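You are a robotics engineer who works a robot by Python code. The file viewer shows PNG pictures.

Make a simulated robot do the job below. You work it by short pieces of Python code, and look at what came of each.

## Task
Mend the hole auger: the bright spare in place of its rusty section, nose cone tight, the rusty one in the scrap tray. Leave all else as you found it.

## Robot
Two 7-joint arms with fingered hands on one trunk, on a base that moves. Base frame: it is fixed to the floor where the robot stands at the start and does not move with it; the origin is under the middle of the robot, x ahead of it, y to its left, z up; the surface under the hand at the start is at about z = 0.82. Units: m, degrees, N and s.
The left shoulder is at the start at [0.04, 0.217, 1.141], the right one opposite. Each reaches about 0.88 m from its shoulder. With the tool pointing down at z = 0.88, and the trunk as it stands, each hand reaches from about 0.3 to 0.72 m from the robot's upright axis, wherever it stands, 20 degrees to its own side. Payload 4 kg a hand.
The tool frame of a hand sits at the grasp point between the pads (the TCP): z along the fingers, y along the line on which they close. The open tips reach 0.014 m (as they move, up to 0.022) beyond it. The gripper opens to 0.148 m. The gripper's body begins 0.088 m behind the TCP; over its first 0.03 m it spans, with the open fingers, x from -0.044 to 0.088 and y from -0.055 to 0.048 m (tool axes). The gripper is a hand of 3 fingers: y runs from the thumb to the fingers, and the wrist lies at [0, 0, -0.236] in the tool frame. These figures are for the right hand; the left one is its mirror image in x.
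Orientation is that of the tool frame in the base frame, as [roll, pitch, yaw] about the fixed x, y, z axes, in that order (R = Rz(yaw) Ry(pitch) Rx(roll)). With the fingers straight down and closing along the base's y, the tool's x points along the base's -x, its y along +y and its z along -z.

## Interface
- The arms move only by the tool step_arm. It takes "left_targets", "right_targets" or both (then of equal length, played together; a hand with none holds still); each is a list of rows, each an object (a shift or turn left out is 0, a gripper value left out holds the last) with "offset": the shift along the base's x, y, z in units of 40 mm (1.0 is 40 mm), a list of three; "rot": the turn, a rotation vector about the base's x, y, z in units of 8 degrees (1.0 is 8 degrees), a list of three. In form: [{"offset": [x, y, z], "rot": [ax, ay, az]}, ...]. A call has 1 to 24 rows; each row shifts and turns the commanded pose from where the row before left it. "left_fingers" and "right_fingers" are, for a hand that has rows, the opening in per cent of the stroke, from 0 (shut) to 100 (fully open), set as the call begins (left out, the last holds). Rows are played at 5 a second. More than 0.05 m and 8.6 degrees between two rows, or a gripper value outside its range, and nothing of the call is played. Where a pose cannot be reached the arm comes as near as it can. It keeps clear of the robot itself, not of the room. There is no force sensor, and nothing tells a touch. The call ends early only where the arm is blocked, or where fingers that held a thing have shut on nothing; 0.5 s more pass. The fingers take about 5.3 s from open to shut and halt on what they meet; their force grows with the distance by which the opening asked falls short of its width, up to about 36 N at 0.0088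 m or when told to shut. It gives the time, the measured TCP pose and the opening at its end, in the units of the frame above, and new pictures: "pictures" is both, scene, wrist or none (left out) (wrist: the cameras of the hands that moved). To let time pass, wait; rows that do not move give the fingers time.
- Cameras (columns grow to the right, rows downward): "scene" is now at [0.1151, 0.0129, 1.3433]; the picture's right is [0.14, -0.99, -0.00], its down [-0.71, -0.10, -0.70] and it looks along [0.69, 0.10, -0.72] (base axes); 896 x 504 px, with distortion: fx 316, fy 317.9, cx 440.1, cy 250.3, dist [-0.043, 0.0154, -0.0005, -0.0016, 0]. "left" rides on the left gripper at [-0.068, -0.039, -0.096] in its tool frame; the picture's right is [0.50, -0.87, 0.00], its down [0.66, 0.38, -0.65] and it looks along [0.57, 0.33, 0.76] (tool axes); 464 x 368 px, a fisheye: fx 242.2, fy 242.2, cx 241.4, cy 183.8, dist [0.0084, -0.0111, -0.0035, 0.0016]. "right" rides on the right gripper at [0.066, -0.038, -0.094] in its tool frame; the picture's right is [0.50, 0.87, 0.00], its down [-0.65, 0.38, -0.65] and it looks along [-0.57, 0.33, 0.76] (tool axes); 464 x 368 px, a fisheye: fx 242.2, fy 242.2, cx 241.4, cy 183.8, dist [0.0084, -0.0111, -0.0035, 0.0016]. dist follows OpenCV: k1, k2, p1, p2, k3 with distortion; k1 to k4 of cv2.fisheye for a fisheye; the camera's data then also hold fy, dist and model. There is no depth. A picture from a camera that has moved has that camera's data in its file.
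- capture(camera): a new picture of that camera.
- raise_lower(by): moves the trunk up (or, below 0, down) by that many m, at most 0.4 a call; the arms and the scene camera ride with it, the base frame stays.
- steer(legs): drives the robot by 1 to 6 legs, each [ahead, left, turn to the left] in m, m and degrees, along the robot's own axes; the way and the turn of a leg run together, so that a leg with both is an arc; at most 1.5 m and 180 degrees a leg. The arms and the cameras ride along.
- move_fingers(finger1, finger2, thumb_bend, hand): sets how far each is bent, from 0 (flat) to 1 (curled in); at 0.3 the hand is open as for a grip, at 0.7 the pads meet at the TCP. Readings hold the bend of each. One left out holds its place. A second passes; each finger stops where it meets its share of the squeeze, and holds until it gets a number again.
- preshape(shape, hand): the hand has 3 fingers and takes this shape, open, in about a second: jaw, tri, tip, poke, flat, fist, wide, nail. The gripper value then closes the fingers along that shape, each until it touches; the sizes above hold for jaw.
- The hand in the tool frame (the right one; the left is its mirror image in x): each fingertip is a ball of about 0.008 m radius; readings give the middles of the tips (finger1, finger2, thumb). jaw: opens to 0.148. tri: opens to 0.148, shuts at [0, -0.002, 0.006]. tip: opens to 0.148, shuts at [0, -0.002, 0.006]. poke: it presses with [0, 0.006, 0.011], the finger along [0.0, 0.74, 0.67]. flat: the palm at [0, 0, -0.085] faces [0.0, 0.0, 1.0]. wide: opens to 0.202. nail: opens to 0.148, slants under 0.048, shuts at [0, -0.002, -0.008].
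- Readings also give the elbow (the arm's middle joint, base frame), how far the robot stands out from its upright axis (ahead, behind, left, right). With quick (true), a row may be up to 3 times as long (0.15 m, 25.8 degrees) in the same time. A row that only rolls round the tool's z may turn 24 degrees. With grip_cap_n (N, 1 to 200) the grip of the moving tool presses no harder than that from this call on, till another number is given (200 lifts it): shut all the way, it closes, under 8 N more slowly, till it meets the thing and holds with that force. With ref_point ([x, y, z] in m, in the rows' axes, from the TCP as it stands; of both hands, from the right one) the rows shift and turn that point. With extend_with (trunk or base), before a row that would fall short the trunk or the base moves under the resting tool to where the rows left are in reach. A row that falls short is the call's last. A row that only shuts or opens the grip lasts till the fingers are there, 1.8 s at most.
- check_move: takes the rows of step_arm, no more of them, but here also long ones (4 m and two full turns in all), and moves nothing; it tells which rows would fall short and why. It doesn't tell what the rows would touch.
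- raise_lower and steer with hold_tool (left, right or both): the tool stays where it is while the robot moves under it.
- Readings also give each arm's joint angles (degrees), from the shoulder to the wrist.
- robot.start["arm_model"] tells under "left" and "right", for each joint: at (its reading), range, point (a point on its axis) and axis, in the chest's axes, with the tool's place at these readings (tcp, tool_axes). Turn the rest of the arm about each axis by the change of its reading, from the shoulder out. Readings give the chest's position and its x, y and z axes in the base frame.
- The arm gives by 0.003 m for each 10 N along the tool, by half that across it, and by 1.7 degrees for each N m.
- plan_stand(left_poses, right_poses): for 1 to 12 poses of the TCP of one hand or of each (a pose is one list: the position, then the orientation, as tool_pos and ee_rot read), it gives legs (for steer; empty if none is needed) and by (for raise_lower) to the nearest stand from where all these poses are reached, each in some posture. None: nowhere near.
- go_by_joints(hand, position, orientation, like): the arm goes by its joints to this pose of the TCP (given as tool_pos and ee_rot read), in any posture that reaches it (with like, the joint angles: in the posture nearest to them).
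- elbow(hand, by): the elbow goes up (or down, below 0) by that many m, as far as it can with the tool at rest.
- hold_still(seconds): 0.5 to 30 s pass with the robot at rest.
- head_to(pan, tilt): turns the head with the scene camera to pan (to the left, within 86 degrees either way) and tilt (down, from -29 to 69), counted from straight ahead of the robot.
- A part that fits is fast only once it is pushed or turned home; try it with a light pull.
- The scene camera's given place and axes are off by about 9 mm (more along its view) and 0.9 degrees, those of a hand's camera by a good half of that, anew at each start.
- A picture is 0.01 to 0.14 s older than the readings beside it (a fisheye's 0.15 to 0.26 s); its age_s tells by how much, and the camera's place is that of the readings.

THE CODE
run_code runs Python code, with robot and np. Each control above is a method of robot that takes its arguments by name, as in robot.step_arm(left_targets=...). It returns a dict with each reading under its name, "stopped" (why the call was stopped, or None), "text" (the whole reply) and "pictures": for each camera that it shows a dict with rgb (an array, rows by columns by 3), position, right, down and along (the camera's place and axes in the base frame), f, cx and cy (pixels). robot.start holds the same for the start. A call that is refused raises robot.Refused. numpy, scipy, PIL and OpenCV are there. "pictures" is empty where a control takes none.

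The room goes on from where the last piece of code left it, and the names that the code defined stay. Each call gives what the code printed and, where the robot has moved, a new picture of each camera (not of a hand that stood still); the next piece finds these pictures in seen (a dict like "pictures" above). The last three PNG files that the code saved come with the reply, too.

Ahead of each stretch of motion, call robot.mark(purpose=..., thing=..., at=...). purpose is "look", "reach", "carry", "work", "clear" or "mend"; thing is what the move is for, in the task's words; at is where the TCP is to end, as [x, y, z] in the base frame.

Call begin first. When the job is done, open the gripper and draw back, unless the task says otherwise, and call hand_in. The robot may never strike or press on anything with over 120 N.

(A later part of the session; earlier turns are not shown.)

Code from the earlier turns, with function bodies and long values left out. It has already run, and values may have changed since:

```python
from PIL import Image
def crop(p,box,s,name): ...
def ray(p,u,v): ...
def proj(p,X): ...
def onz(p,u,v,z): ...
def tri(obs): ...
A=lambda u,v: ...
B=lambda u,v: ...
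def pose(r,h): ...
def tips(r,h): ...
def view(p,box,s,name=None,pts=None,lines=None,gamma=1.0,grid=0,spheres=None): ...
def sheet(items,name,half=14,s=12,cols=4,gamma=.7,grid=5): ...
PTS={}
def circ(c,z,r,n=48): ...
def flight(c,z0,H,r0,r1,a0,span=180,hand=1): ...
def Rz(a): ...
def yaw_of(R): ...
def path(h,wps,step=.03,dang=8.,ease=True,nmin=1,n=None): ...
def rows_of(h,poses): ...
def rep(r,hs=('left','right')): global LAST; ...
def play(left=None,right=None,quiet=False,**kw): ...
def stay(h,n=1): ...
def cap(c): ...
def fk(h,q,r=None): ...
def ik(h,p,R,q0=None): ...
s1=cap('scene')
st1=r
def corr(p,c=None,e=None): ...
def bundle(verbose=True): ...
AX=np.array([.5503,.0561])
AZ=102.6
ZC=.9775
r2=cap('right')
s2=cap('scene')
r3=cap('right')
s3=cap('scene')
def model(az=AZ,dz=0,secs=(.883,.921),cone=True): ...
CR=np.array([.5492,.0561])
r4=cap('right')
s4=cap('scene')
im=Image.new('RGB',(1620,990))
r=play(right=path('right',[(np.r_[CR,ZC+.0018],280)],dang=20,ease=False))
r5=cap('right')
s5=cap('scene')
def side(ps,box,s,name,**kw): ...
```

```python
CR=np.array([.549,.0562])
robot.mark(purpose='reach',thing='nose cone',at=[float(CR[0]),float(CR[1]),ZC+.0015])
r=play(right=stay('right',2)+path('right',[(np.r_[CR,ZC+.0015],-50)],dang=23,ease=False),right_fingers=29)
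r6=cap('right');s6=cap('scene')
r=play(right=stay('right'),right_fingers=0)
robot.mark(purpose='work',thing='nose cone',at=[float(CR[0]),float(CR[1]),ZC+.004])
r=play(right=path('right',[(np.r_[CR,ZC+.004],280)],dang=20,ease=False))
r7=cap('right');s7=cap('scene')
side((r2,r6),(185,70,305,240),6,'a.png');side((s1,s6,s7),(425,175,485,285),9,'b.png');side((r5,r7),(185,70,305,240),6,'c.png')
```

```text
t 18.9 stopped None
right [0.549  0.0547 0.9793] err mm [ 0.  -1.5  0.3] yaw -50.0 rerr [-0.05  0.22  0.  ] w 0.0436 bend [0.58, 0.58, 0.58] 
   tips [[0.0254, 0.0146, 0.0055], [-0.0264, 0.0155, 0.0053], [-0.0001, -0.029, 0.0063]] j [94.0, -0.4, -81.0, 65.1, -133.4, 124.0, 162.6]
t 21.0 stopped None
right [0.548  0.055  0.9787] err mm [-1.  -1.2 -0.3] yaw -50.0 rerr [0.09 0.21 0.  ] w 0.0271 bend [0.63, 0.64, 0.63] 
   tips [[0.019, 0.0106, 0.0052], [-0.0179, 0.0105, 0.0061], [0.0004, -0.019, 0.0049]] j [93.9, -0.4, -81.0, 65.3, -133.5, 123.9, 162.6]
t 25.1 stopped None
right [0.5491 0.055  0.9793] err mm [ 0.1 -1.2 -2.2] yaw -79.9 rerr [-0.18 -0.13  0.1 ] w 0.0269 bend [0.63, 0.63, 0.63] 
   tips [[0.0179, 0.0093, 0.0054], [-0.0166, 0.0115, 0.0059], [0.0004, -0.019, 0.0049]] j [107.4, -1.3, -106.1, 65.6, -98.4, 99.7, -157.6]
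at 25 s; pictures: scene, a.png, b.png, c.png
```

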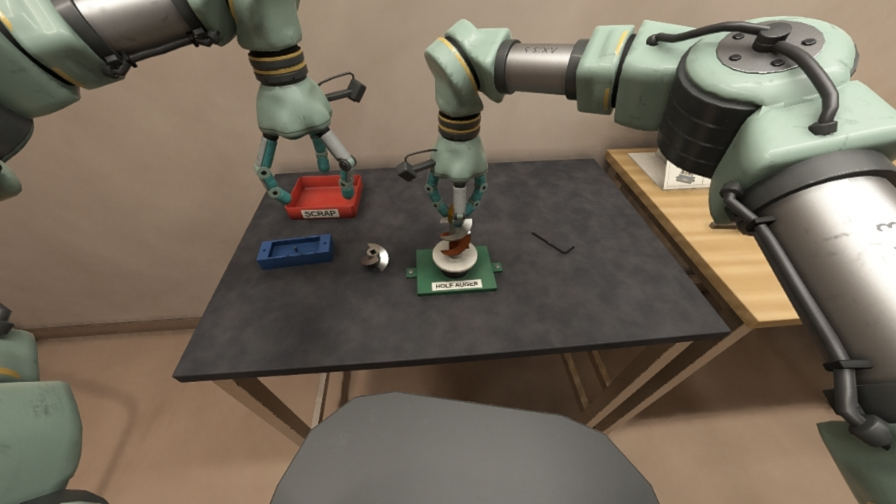

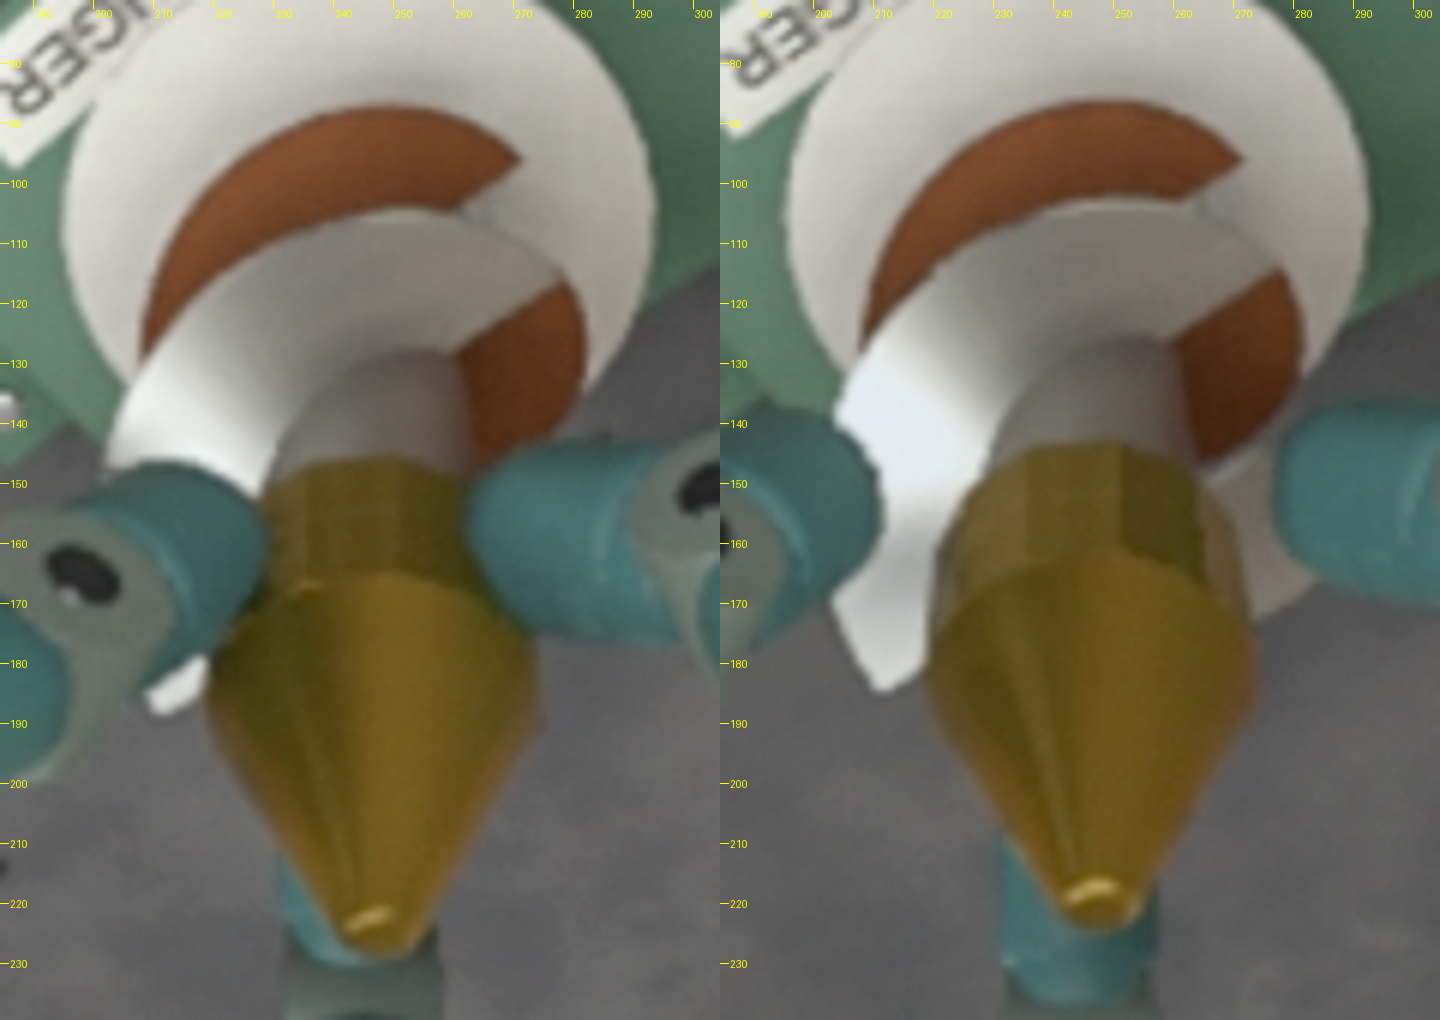

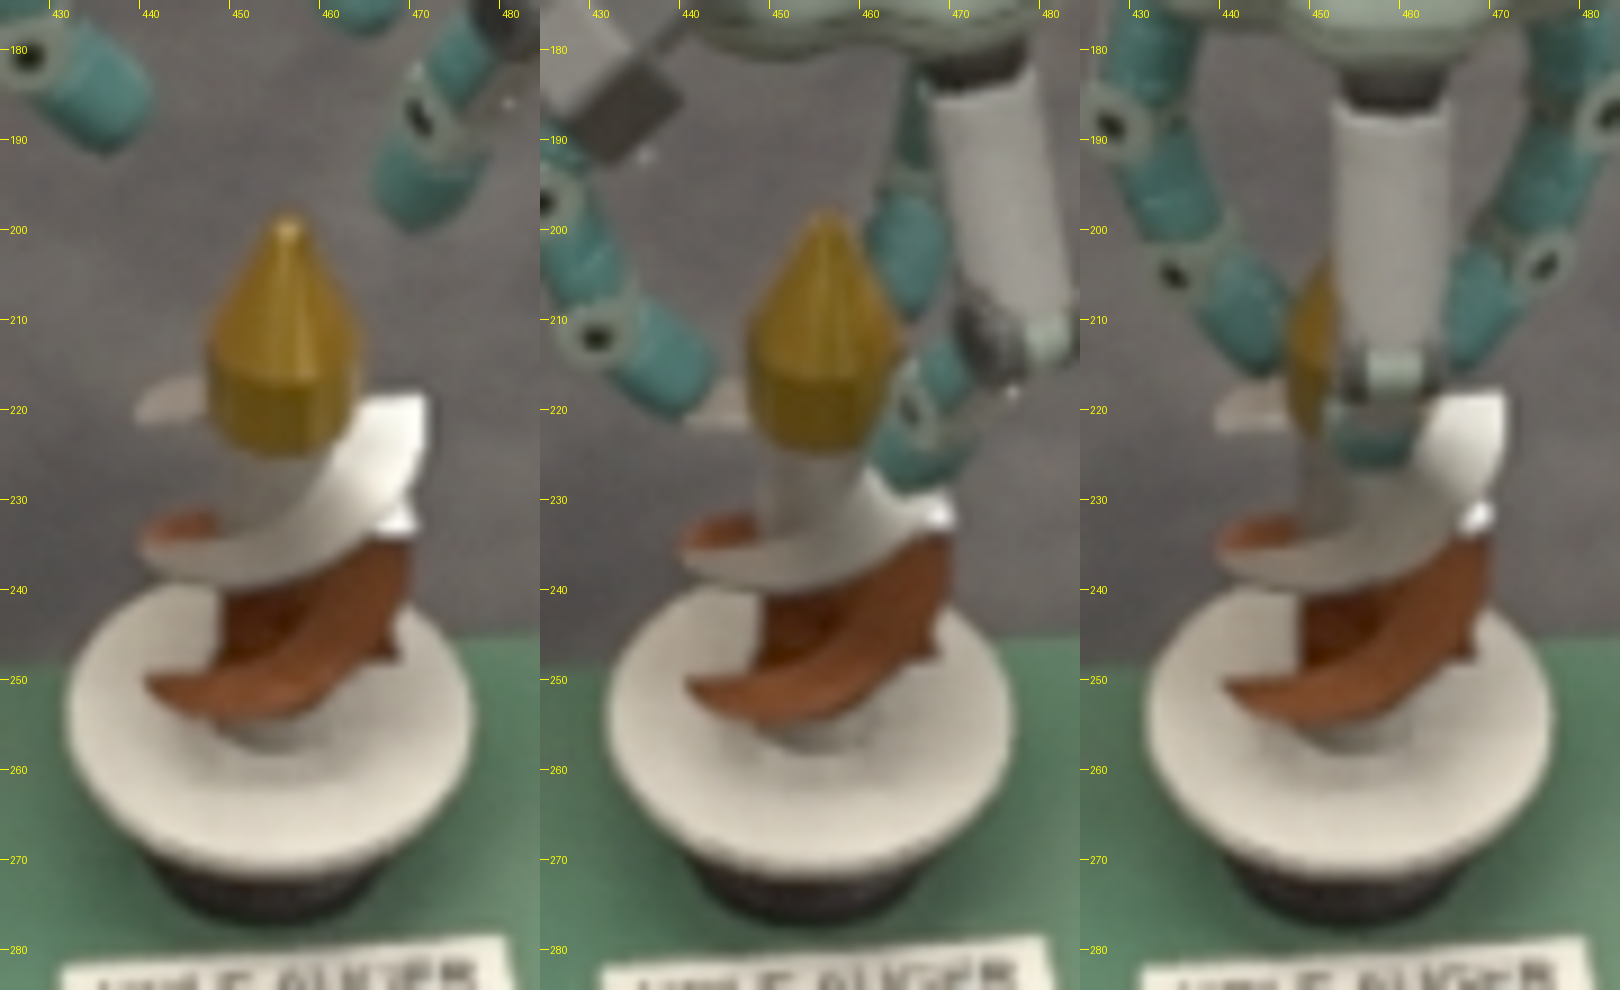

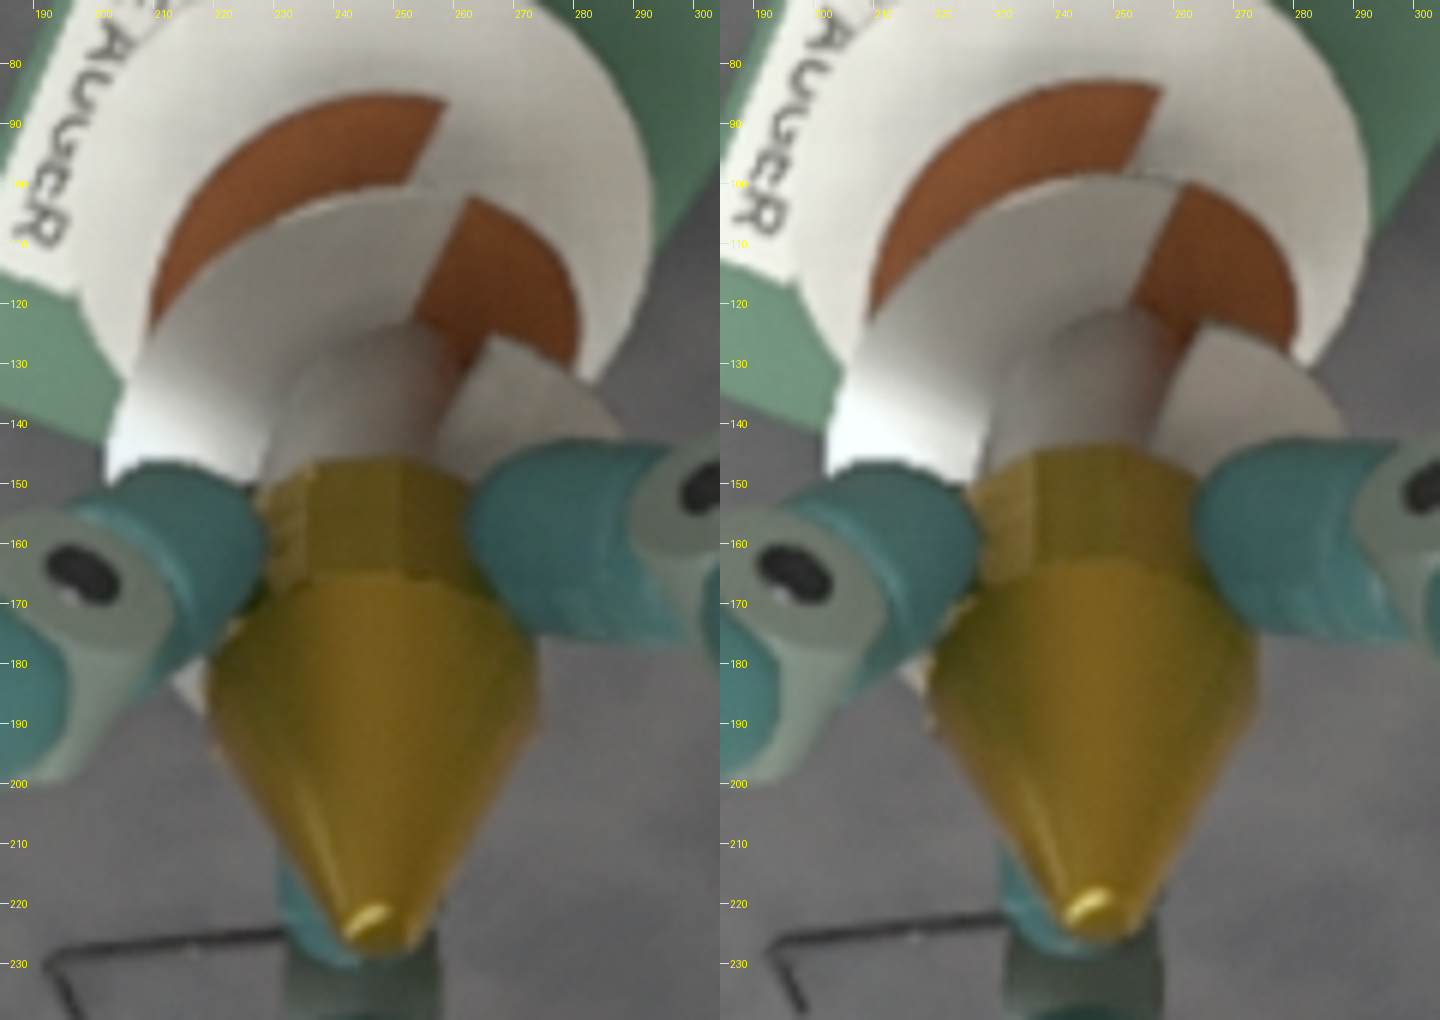

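```python
UN=[]
def unscrew(z0,rise):
    robot.mark(purpose='reach',thing='nose cone',at=[float(CR[0]),float(CR[1]),z0])
    play(right=stay('right',2)+path('right',[(np.r_[CR,z0],-50)],dang=23,ease=False),right_fingers=29)
    a=(cap('right'),cap('scene'))
    play(right=stay('right'),right_fingers=0)
    robot.mark(purpose='work',thing='nose cone',at=[float(CR[0]),float(CR[1]),z0+rise])
    play(right=path('right',[(np.r_[CR,z0+rise],280)],dang=20,ease=False))
    UN.append(a+(cap('right'),cap('scene')))
unscrew(.9795,.0035)
u=UN[-1]
side((r6,u[0]),(185,70,305,240),6,'a.png');side((s1,s6,u[1]),(435,190,475,245),13,'b.png');side((r7,u[2]),(185,70,305,240),6,'c.png')
```

```text
t 30.0 stopped None
right [0.5471 0.0552 0.9801] err mm [-1.9 -1.   0.6] yaw -50.2 rerr [-0.27  0.17 -0.2 ] w 0.0427 bend [0.58, 0.58, 0.59] 
   tips [[0.0253, 0.0142, 0.0068], [-0.026, 0.0143, 0.0054], [-0.0005, -0.0292, 0.0062]] j [94.6, -0.5, -81.8, 65.2, -132.4, 123.4, 163.3]
t 31.2 stopped None
right [0.5469 0.0549 0.9796] err mm [-2.1 -1.3  0.1] yaw -49.8 rerr [-0.21  0.09  0.2 ] w 0.0257 bend [0.64, 0.63, 0.64] 
   tips [[0.0173, 0.0094, 0.0064], [-0.0194, 0.0112, 0.005], [-0.0006, -0.0186, 0.0049]] j [94.5, -0.5, -81.8, 65.3, -132.3, 123.3, 163.2]
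t 35.2 stopped None
right [0.547  0.0555 0.9805] err mm [-2.  -0.7 -2.5] yaw -80.1 rerr [ 0.15  0.33 -0.1 ] w 0.0263 bend [0.64, 0.63, 0.64] 
   tips [[0.017, 0.0103, 0.0054], [-0.0181, 0.0112, 0.0053], [-0.0002, -0.0177, 0.005]] j [107.6, -1.2, -106.3, 65.5, -97.5, 99.4, -157.7]
at 35 s; pictures: scene, a.png, b.png, c.png
```

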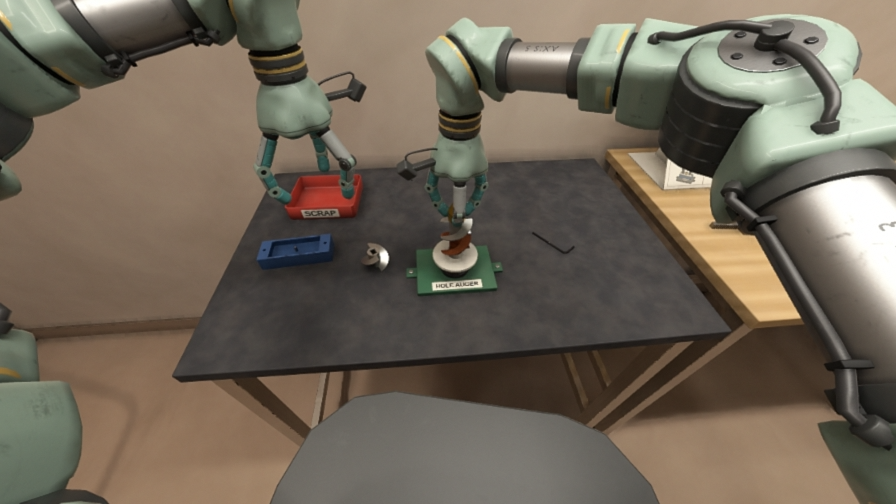

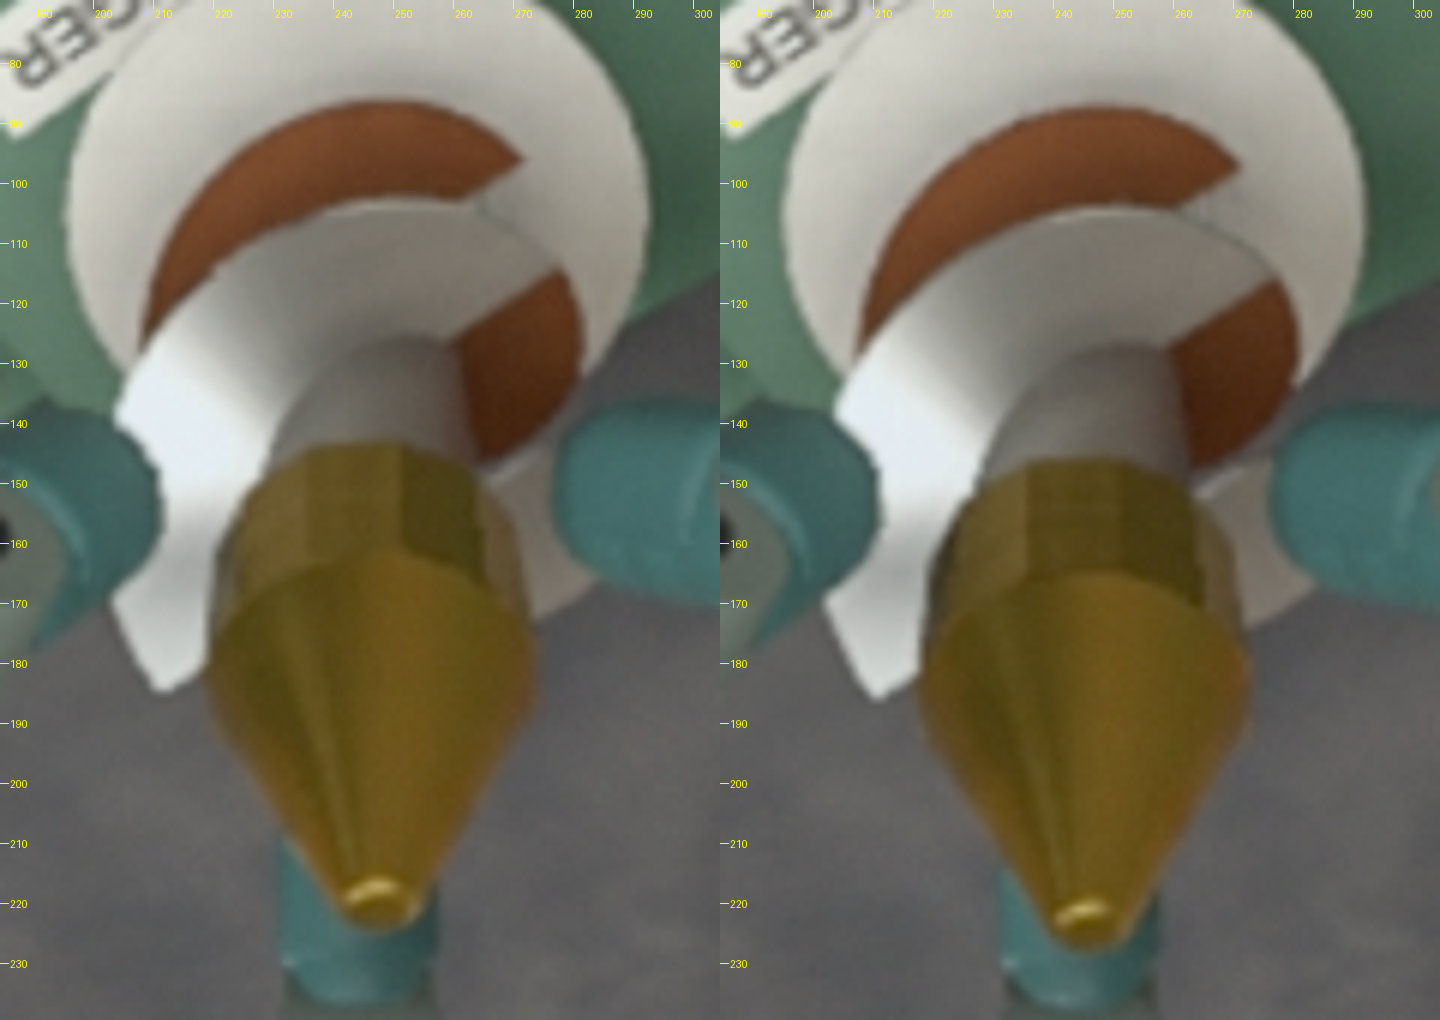

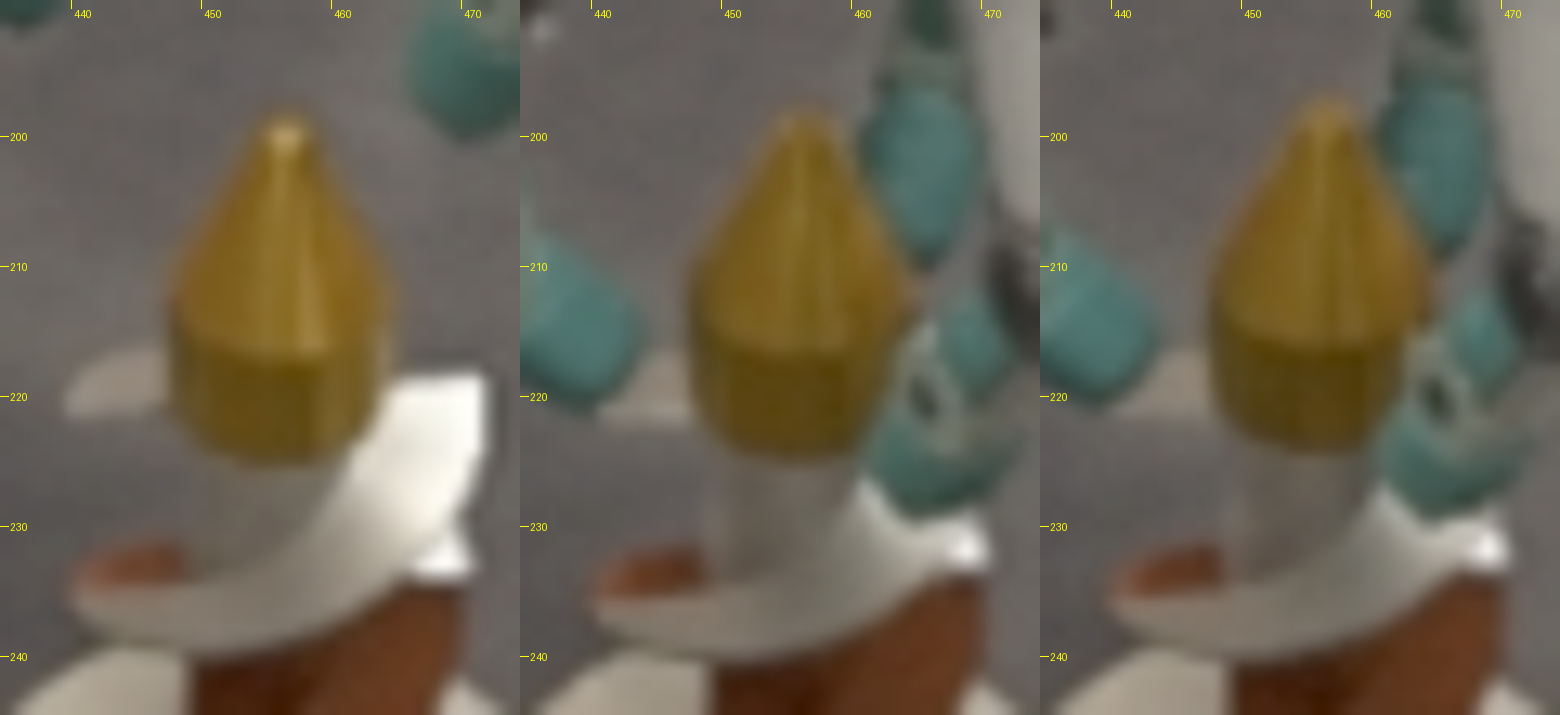

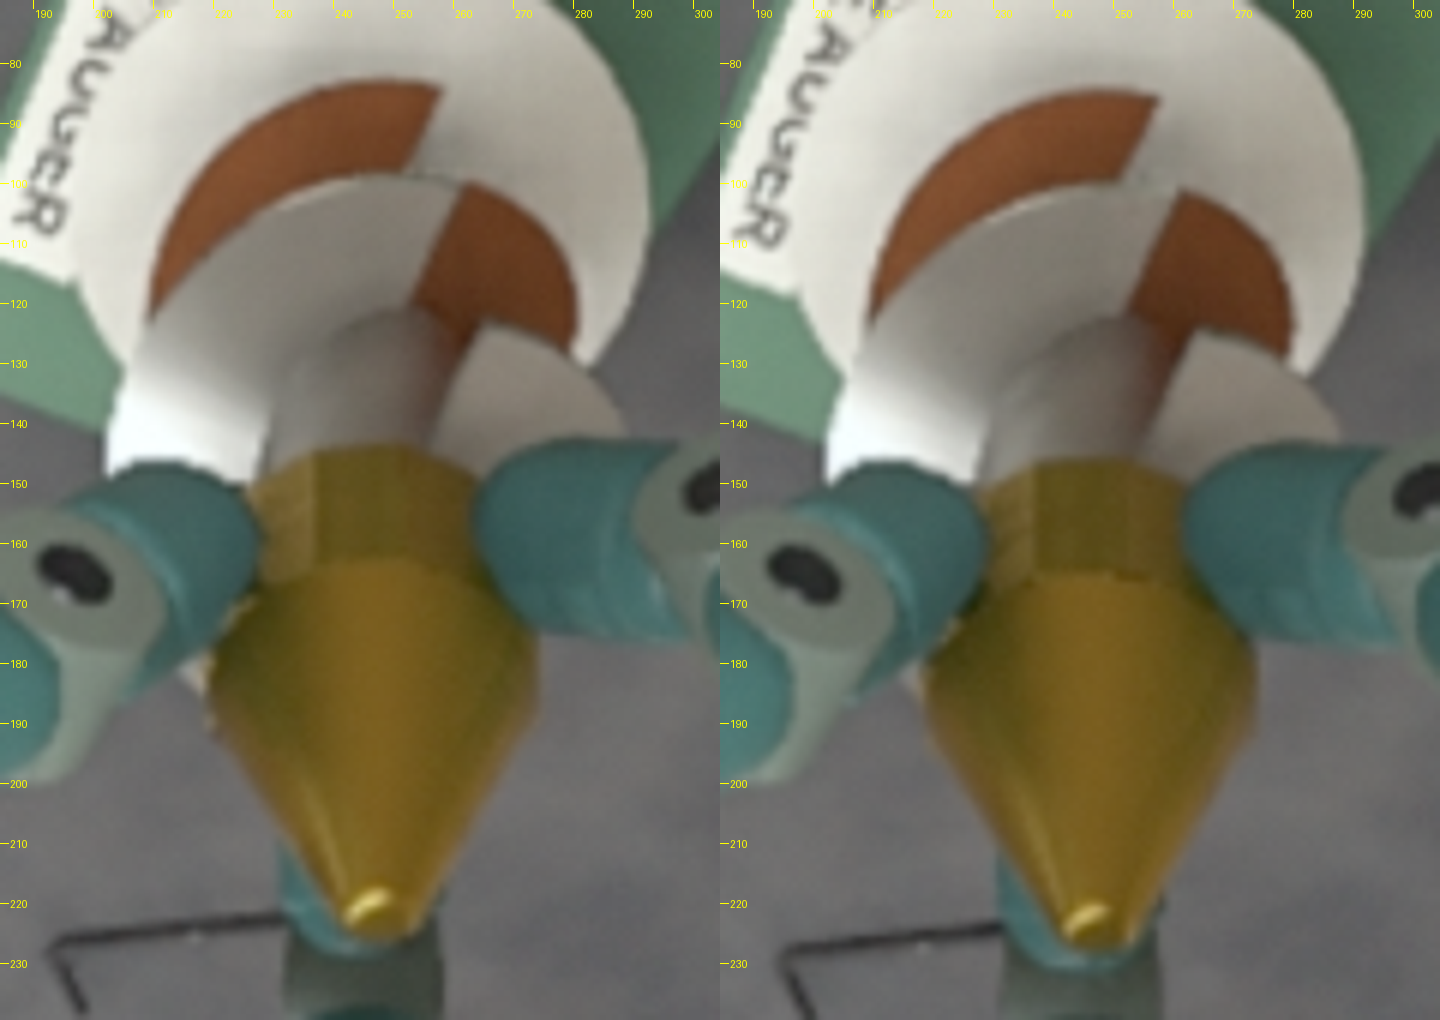

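```python
unscrew(.9807,.004)
u=UN[-1]
side((s1,UN[0][1],u[1]),(435,190,475,245),13,'b.png');side((UN[0][2],u[2]),(185,70,305,240),6,'c.png')
```

```text
t 40.1 stopped None
right [0.5471 0.056  0.9809] err mm [-1.9 -0.2  0.2] yaw -50.2 rerr [-0.06  0.08 -0.2 ] w 0.0444 bend [0.59, 0.59, 0.58] 
   tips [[0.0263, 0.0139, 0.0063], [-0.0251, 0.0147, 0.0052], [0.0012, -0.0287, 0.0054]] j [94.9, -0.4, -82.3, 65.4, -131.4, 122.7, 164.0]
t 41.8 stopped None
right [0.5467 0.0559 0.9799] err mm [-2.3 -0.3 -0.8] yaw -50.0 rerr [-0.21  0.09 -0.  ] w 0.0283 bend [0.64, 0.63, 0.63] 
   tips [[0.017, 0.0096, 0.0052], [-0.0193, 0.0117, 0.0051], [0.0003, -0.0179, 0.005]] j [94.8, -0.3, -82.3, 65.6, -131.4, 122.6, 163.9]
t 45.8 stopped None
right [0.5489 0.0562 0.9805] err mm [-0.1  0.  -4.2] yaw -80.2 rerr [ 0.12 -0.08 -0.2 ] w 0.0287 bend [0.64, 0.63, 0.63] 
   tips [[0.0178, 0.0083, 0.0045], [-0.0175, 0.0108, 0.0034], [0.0, -0.0183, 0.004]] j [107.3, -1.0, -105.6, 65.8, -98.4, 99.7, -157.4]
at 46 s; pictures: scene, b.png, c.png
```

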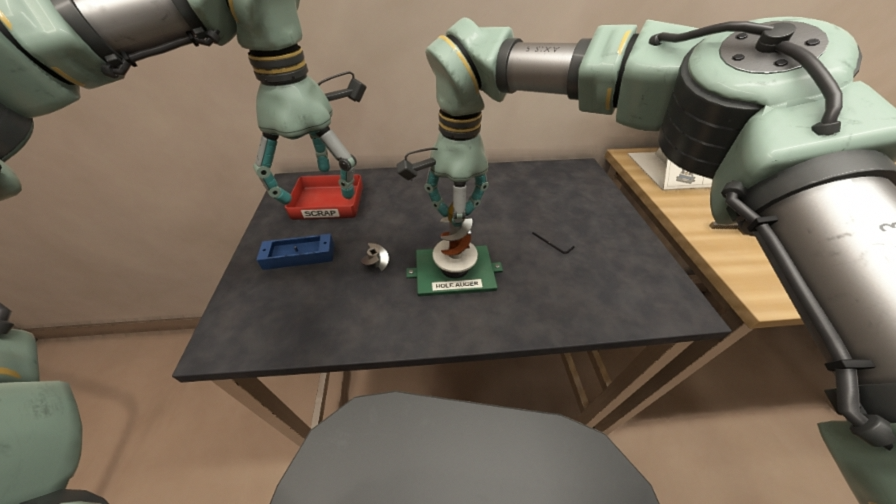

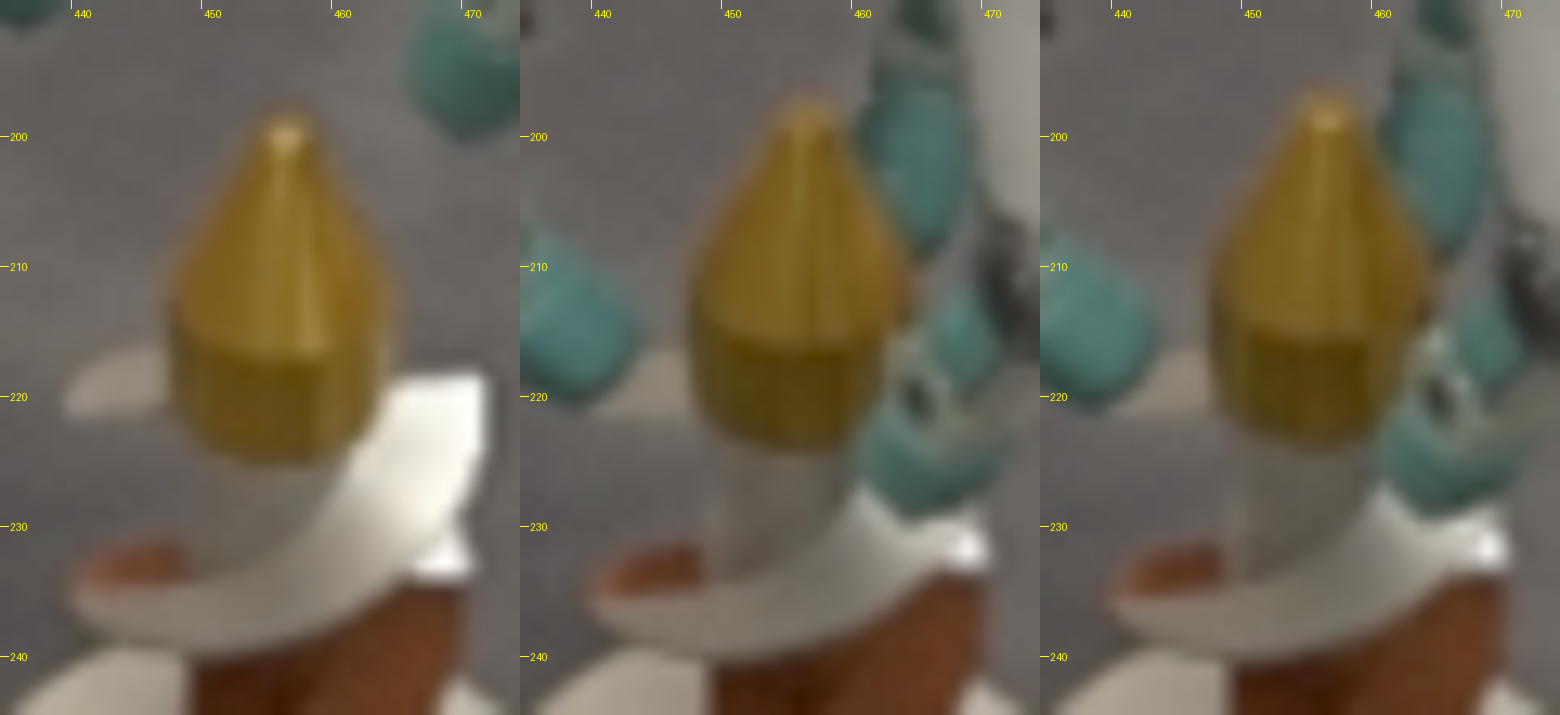

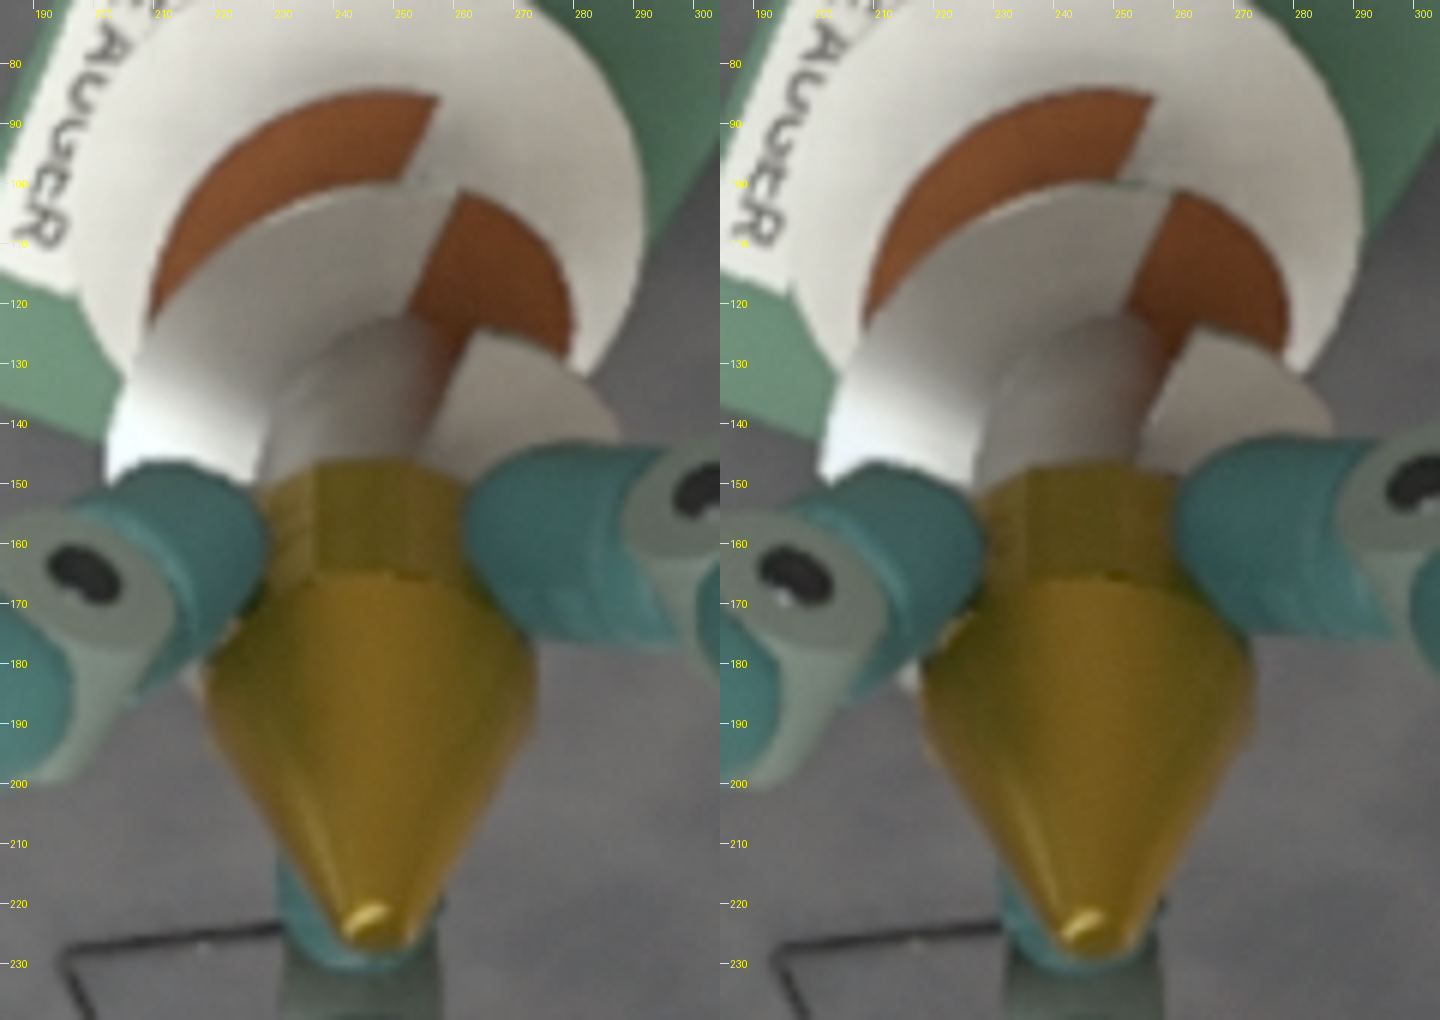

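```python
from scipy.ndimage import map_coordinates,gaussian_filter
def feat(p,kind):
    a=p['rgb'].astype(float);R,G,Bb=a[...,0],a[...,1],a[...,2];s=R+G+Bb+30
    return {'brass':(R-Bb)/s,'lum':np.log(s),'green':(G-R)/s,'rust':(R-G)/s}[kind]
def edge_pts(p,uv,nrm,kind,w=3,sign=0):
    F=gaussian_filter(feat(p,kind),.6);t=np.arange(-w,w+.01,.1);out=[];st=[]
    for (u,v),(a,b) in zip(uv,nrm):
        pr=map_coordinates(F,[v+b*t,u+a*t],order=3,mode='nearest',prefilter=False);g=np.gradient(pr)*10
        g=np.abs(g) if sign==0 else g*sign
        i=np.argmax(g);m=np.clip(g-.6*g[i],0,None)*(np.abs(t-t[i])<1.5);tt=(m*t).sum()/max(m.sum(),1e-12)
        out.append((u+a*tt,v+b*tt));st.append(g[i] if 0<i<len(t)-1 else 0)
    return np.array(out),np.array(st)
def normals(uv):
    T=np.gradient(uv,axis=0);T/=np.linalg.norm(T,axis=1)[:,None];return np.stack([T[:,1],-T[:,0]],1)
def seg(a,b,n=20,m=.06): t=np.linspace(m,1-m,n)[:,None];return a+(b-a)*t
def static_curves():
    c=[PTS[k] for k in('cNL','cNR','cFR','cFL')]
    return [(seg(c[i],c[(i+1)%4],30),'green') for i in range(4)]+[(circ(AX,.869,.0452,72),'lum')]
def row(p,u0,u1,v0,v1,kind,sign):
    F=feat(p,kind)[v0:v1,u0:u1].mean(1);g=np.diff(F)*sign;i=np.argmax(g);m=np.clip(g-.3*g[i],0,None)*(np.abs(np.arange(len(g))-i)<3)
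    return round(v0+.5+(m*np.arange(len(g))).sum()/m.sum(),2)
for nm,p in[('r2',r2),('r6',r6),('u0',UN[0][0]),('u1',UN[1][0]),('r5',r5),('r7',r7),('u0e',UN[0][2]),('u1e',UN[1][2])]:
    a=[row(p,242,250,55,70,'lum',1),row(p,243,251,78,92,'lum',-1),row(p,243,251,94,108,'lum',1),row(p,241,249,138,152,'brass',1),row(p,243,250,221,235,'brass',-1)]
    print(nm,a,round(a[3]-a[2],2),round(a[4]-a[2],2))
for p in(s1,s3,s4,s6,UN[0][1],UN[1][1]):
    a=[row(p,453,458,212,221,'lum',-1),row(p,452,457,220,229,'brass',-1),row(p,450,455,236,244,'lum',-1)];print(a,round(a[2]-a[0],2),round(a[2]-a[1],2))
q=corr(r5);print(proj(q,[[AX[0],AX[1],1.005],[AX[0],AX[1],1.006]]),proj(corr(s1),[[AX[0],AX[1],.97],[AX[0],AX[1],.971]]))
```

```text
r2 [np.float64(60.63), np.float64(87.24), np.float64(104.86), np.float64(146.27), np.float64(228.05)] 41.41 123.19
r6 [np.float64(60.25), np.float64(86.25), np.float64(102.76), np.float64(143.54), np.float64(223.78)] 40.78 121.02
u0 [np.float64(61.16), np.float64(87.27), np.float64(103.97), np.float64(146.23), np.float64(227.56)] 42.26 123.59
u1 [np.float64(61.6), np.float64(87.54), np.float64(104.1), np.float64(147.5), np.float64(229.15)] 43.4 125.05
r5 [np.float64(60.92), np.float64(85.13), np.float64(100.86), np.float64(146.18), np.float64(228.11)] 45.32 127.25
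r7 [np.float64(59.13), np.float64(83.0), np.float64(98.69), np.float64(143.97), np.float64(225.78)] 45.28 127.09
u0e [np.float64(60.92), np.float64(84.55), np.float64(100.12), np.float64(146.34), np.float64(227.61)] 46.22 127.49
u1e [np.float64(60.64), np.float64(84.12), np.float64(99.95), np.float64(146.83), np.float64(228.93)] 46.88 128.98
[np.float64(217.05), np.float64(224.77), np.float64(240.01)] 22.96 15.24
[np.float64(217.06), np.float64(224.76), np.float64(240.22)] 23.16 15.46
[np.float64(216.75), np.float64(224.86), np.float64(240.32)] 23.57 15.46
[np.float64(216.75), np.float64(224.47), np.float64(240.35)] 23.6 15.88
[np.float64(216.1), np.float64(223.71), np.float64(240.24)] 24.14 16.53
[np.float64(215.6), np.float64(223.31), np.float64(240.29)] 24.69 16.98
[[247.587  219.6063]
 [247.6198 221.2046]] [[455.9487 215.2631]
 [455.9653 214.8313]]
at 46 s; pictures: none, as the robot has not moved
```

```python
unscrew(.9822,.0032)
u=UN[-1]
def rise_s(p):
    a=[row(p,453,458,209,220,'lum',-1),row(p,452,457,218,229,'brass',-1),row(p,450,455,236,244,'lum',-1)];return round((a[2]-a[0]-23.0)/.43,1),round((a[2]-a[1]-15.3)/.43,1)
print(rise_s(u[1]))
side((s1,UN[-2][1],u[1]),(435,190,475,245),13,'b.png');side((UN[-2][2],u[2]),(185,70,305,240),6,'c.png')
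```

```text
t 50.7 stopped None
right [0.548  0.0554 0.9813] err mm [-1.  -0.8 -0.9] yaw -50.2 rerr [ 0.01  0.14 -0.2 ] w 0.0435 bend [0.59, 0.58, 0.58] 
   tips [[0.0245, 0.015, 0.0057], [-0.0264, 0.0155, 0.0069], [-0.0001, -0.0285, 0.007]] j [95.3, -0.3, -83.2, 65.2, -130.0, 121.7, 164.2]
t 52.0 stopped None
right [0.5473 0.0553 0.9798] err mm [-1.7 -0.9 -2.4] yaw -50.1 rerr [-0.21  0.09 -0.1 ] w 0.0272 bend [0.64, 0.63, 0.63] 
   tips [[0.0179, 0.0101, 0.0045], [-0.0182, 0.0106, 0.0052], [-0.0003, -0.0198, 0.0057]] j [95.3, -0.3, -83.2, 65.3, -130.0, 121.7, 164.2]
t 56.1 stopped None
right [0.5488 0.0554 0.9839] err mm [-0.2 -0.8 -1.5] yaw -79.8 rerr [-0.3  -0.05  0.2 ] w 0.0274 bend [0.64, 0.63, 0.63] 
   tips [[0.0165, 0.0101, 0.0049], [-0.0182, 0.0106, 0.0052], [-0.0003, -0.0175, 0.0038]] j [107.9, -1.5, -106.4, 65.0, -97.6, 99.8, -158.4]
(np.float64(4.7), np.float64(3.4))
at 56 s; pictures: scene, b.png, c.png
```

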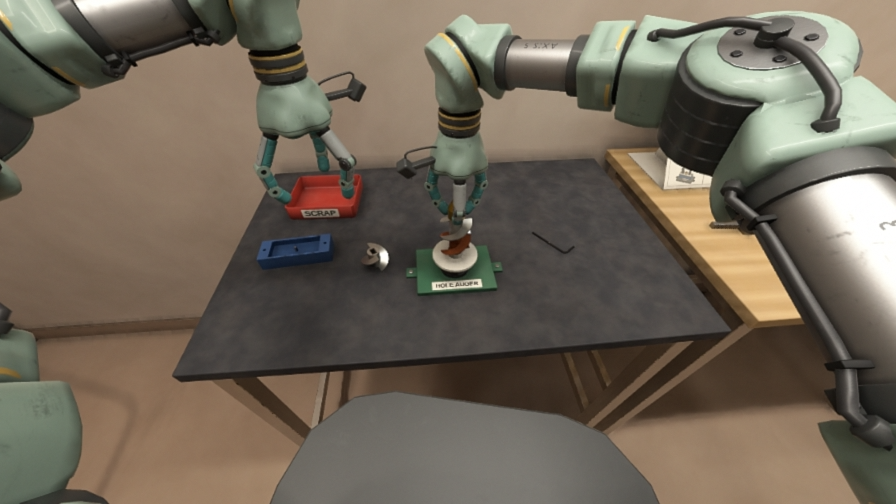

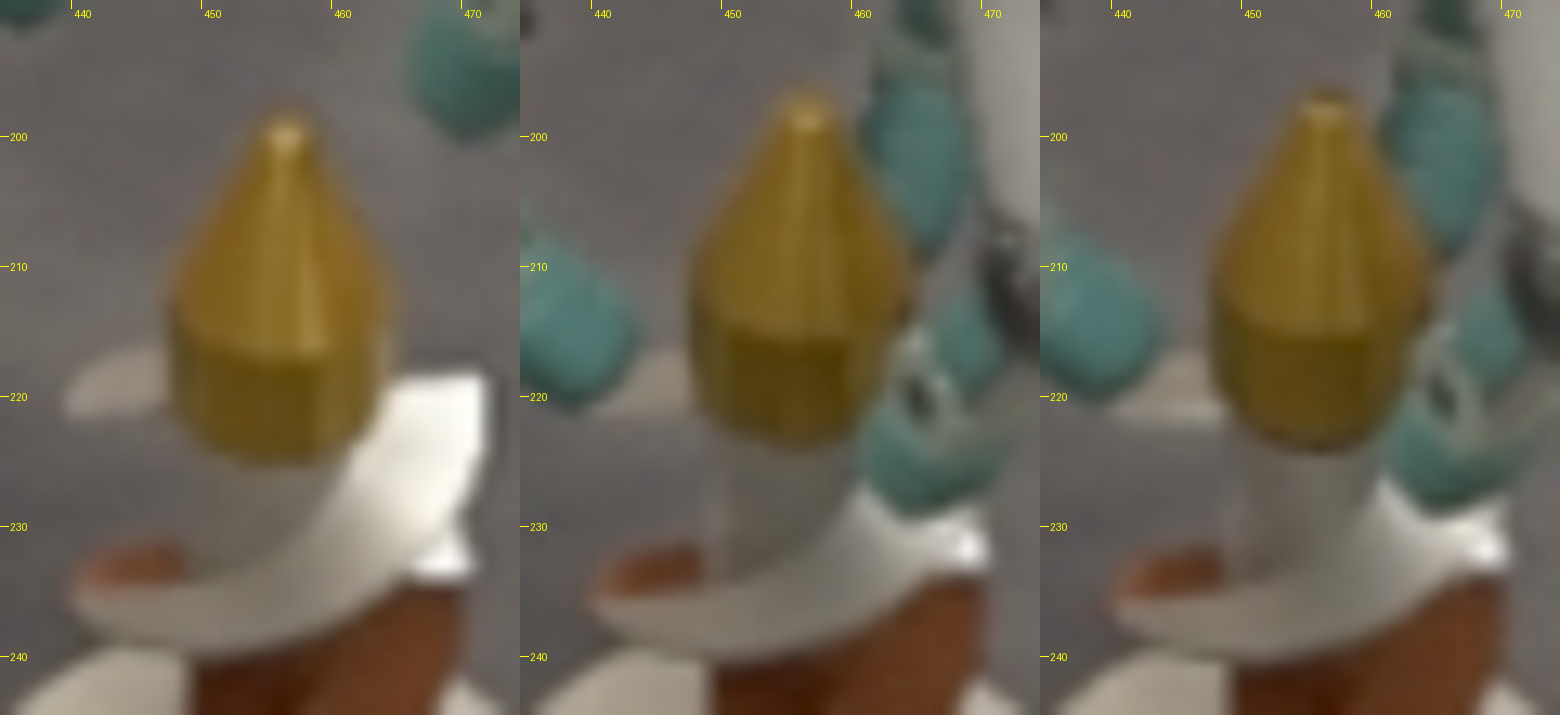

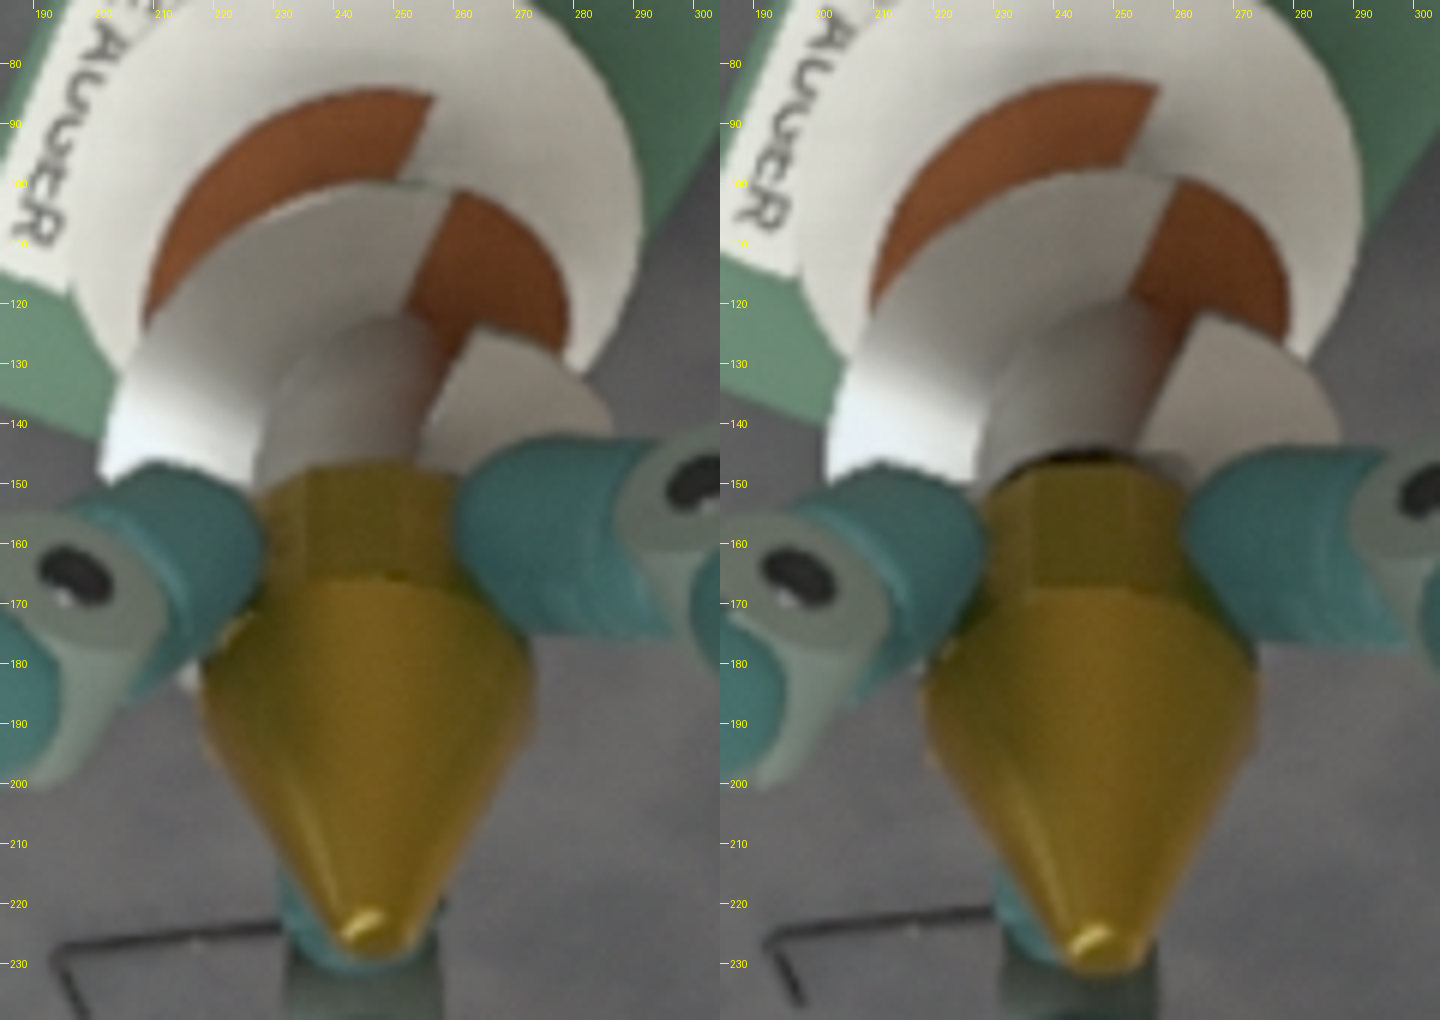

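```python
robot.mark(purpose='carry',thing='nose cone',at=[float(CR[0]),float(CR[1]),1.02])
r=play(right=path('right',[(np.r_[CR,.9905],280)],n=2))
if r['right_tool_pos'][2]>.988:
    r=play(right=path('right',[(np.r_[CR,1.02],280)],step=.01))
r8=cap('right');s8=cap('scene')
side((s1,s8),(425,165,495,255),11,'b.png');side((u[2],r8),(185,70,305,240),6,'c.png')
```

```text
t 57.2 stopped None
right [0.5484 0.0571 0.9883] err mm [-0.6  0.9 -2.2] yaw -79.9 rerr [-0.2  -0.03  0.1 ] w 0.0277 bend [0.64, 0.63, 0.63] 
   tips [[0.0176, 0.0109, 0.0048], [-0.0179, 0.011, 0.0066], [-0.0003, -0.0175, 0.0038]] j [108.5, -1.5, -106.3, 64.9, -97.3, 100.3, -158.7]
t 59.4 stopped None
right [0.549  0.0554 1.0192] err mm [ 0.  -0.8 -0.8] yaw -79.9 rerr [-0.1  -0.02  0.1 ] w 0.0276 bend [0.64, 0.63, 0.63] 
   tips [[0.0176, 0.0112, 0.0051], [-0.0179, 0.0112, 0.0047], [-0.0003, -0.0175, 0.0038]] j [111.4, -1.9, -106.1, 62.8, -96.0, 103.4, -161.7]
at 59 s; pictures: scene, right, b.png, c.png
```

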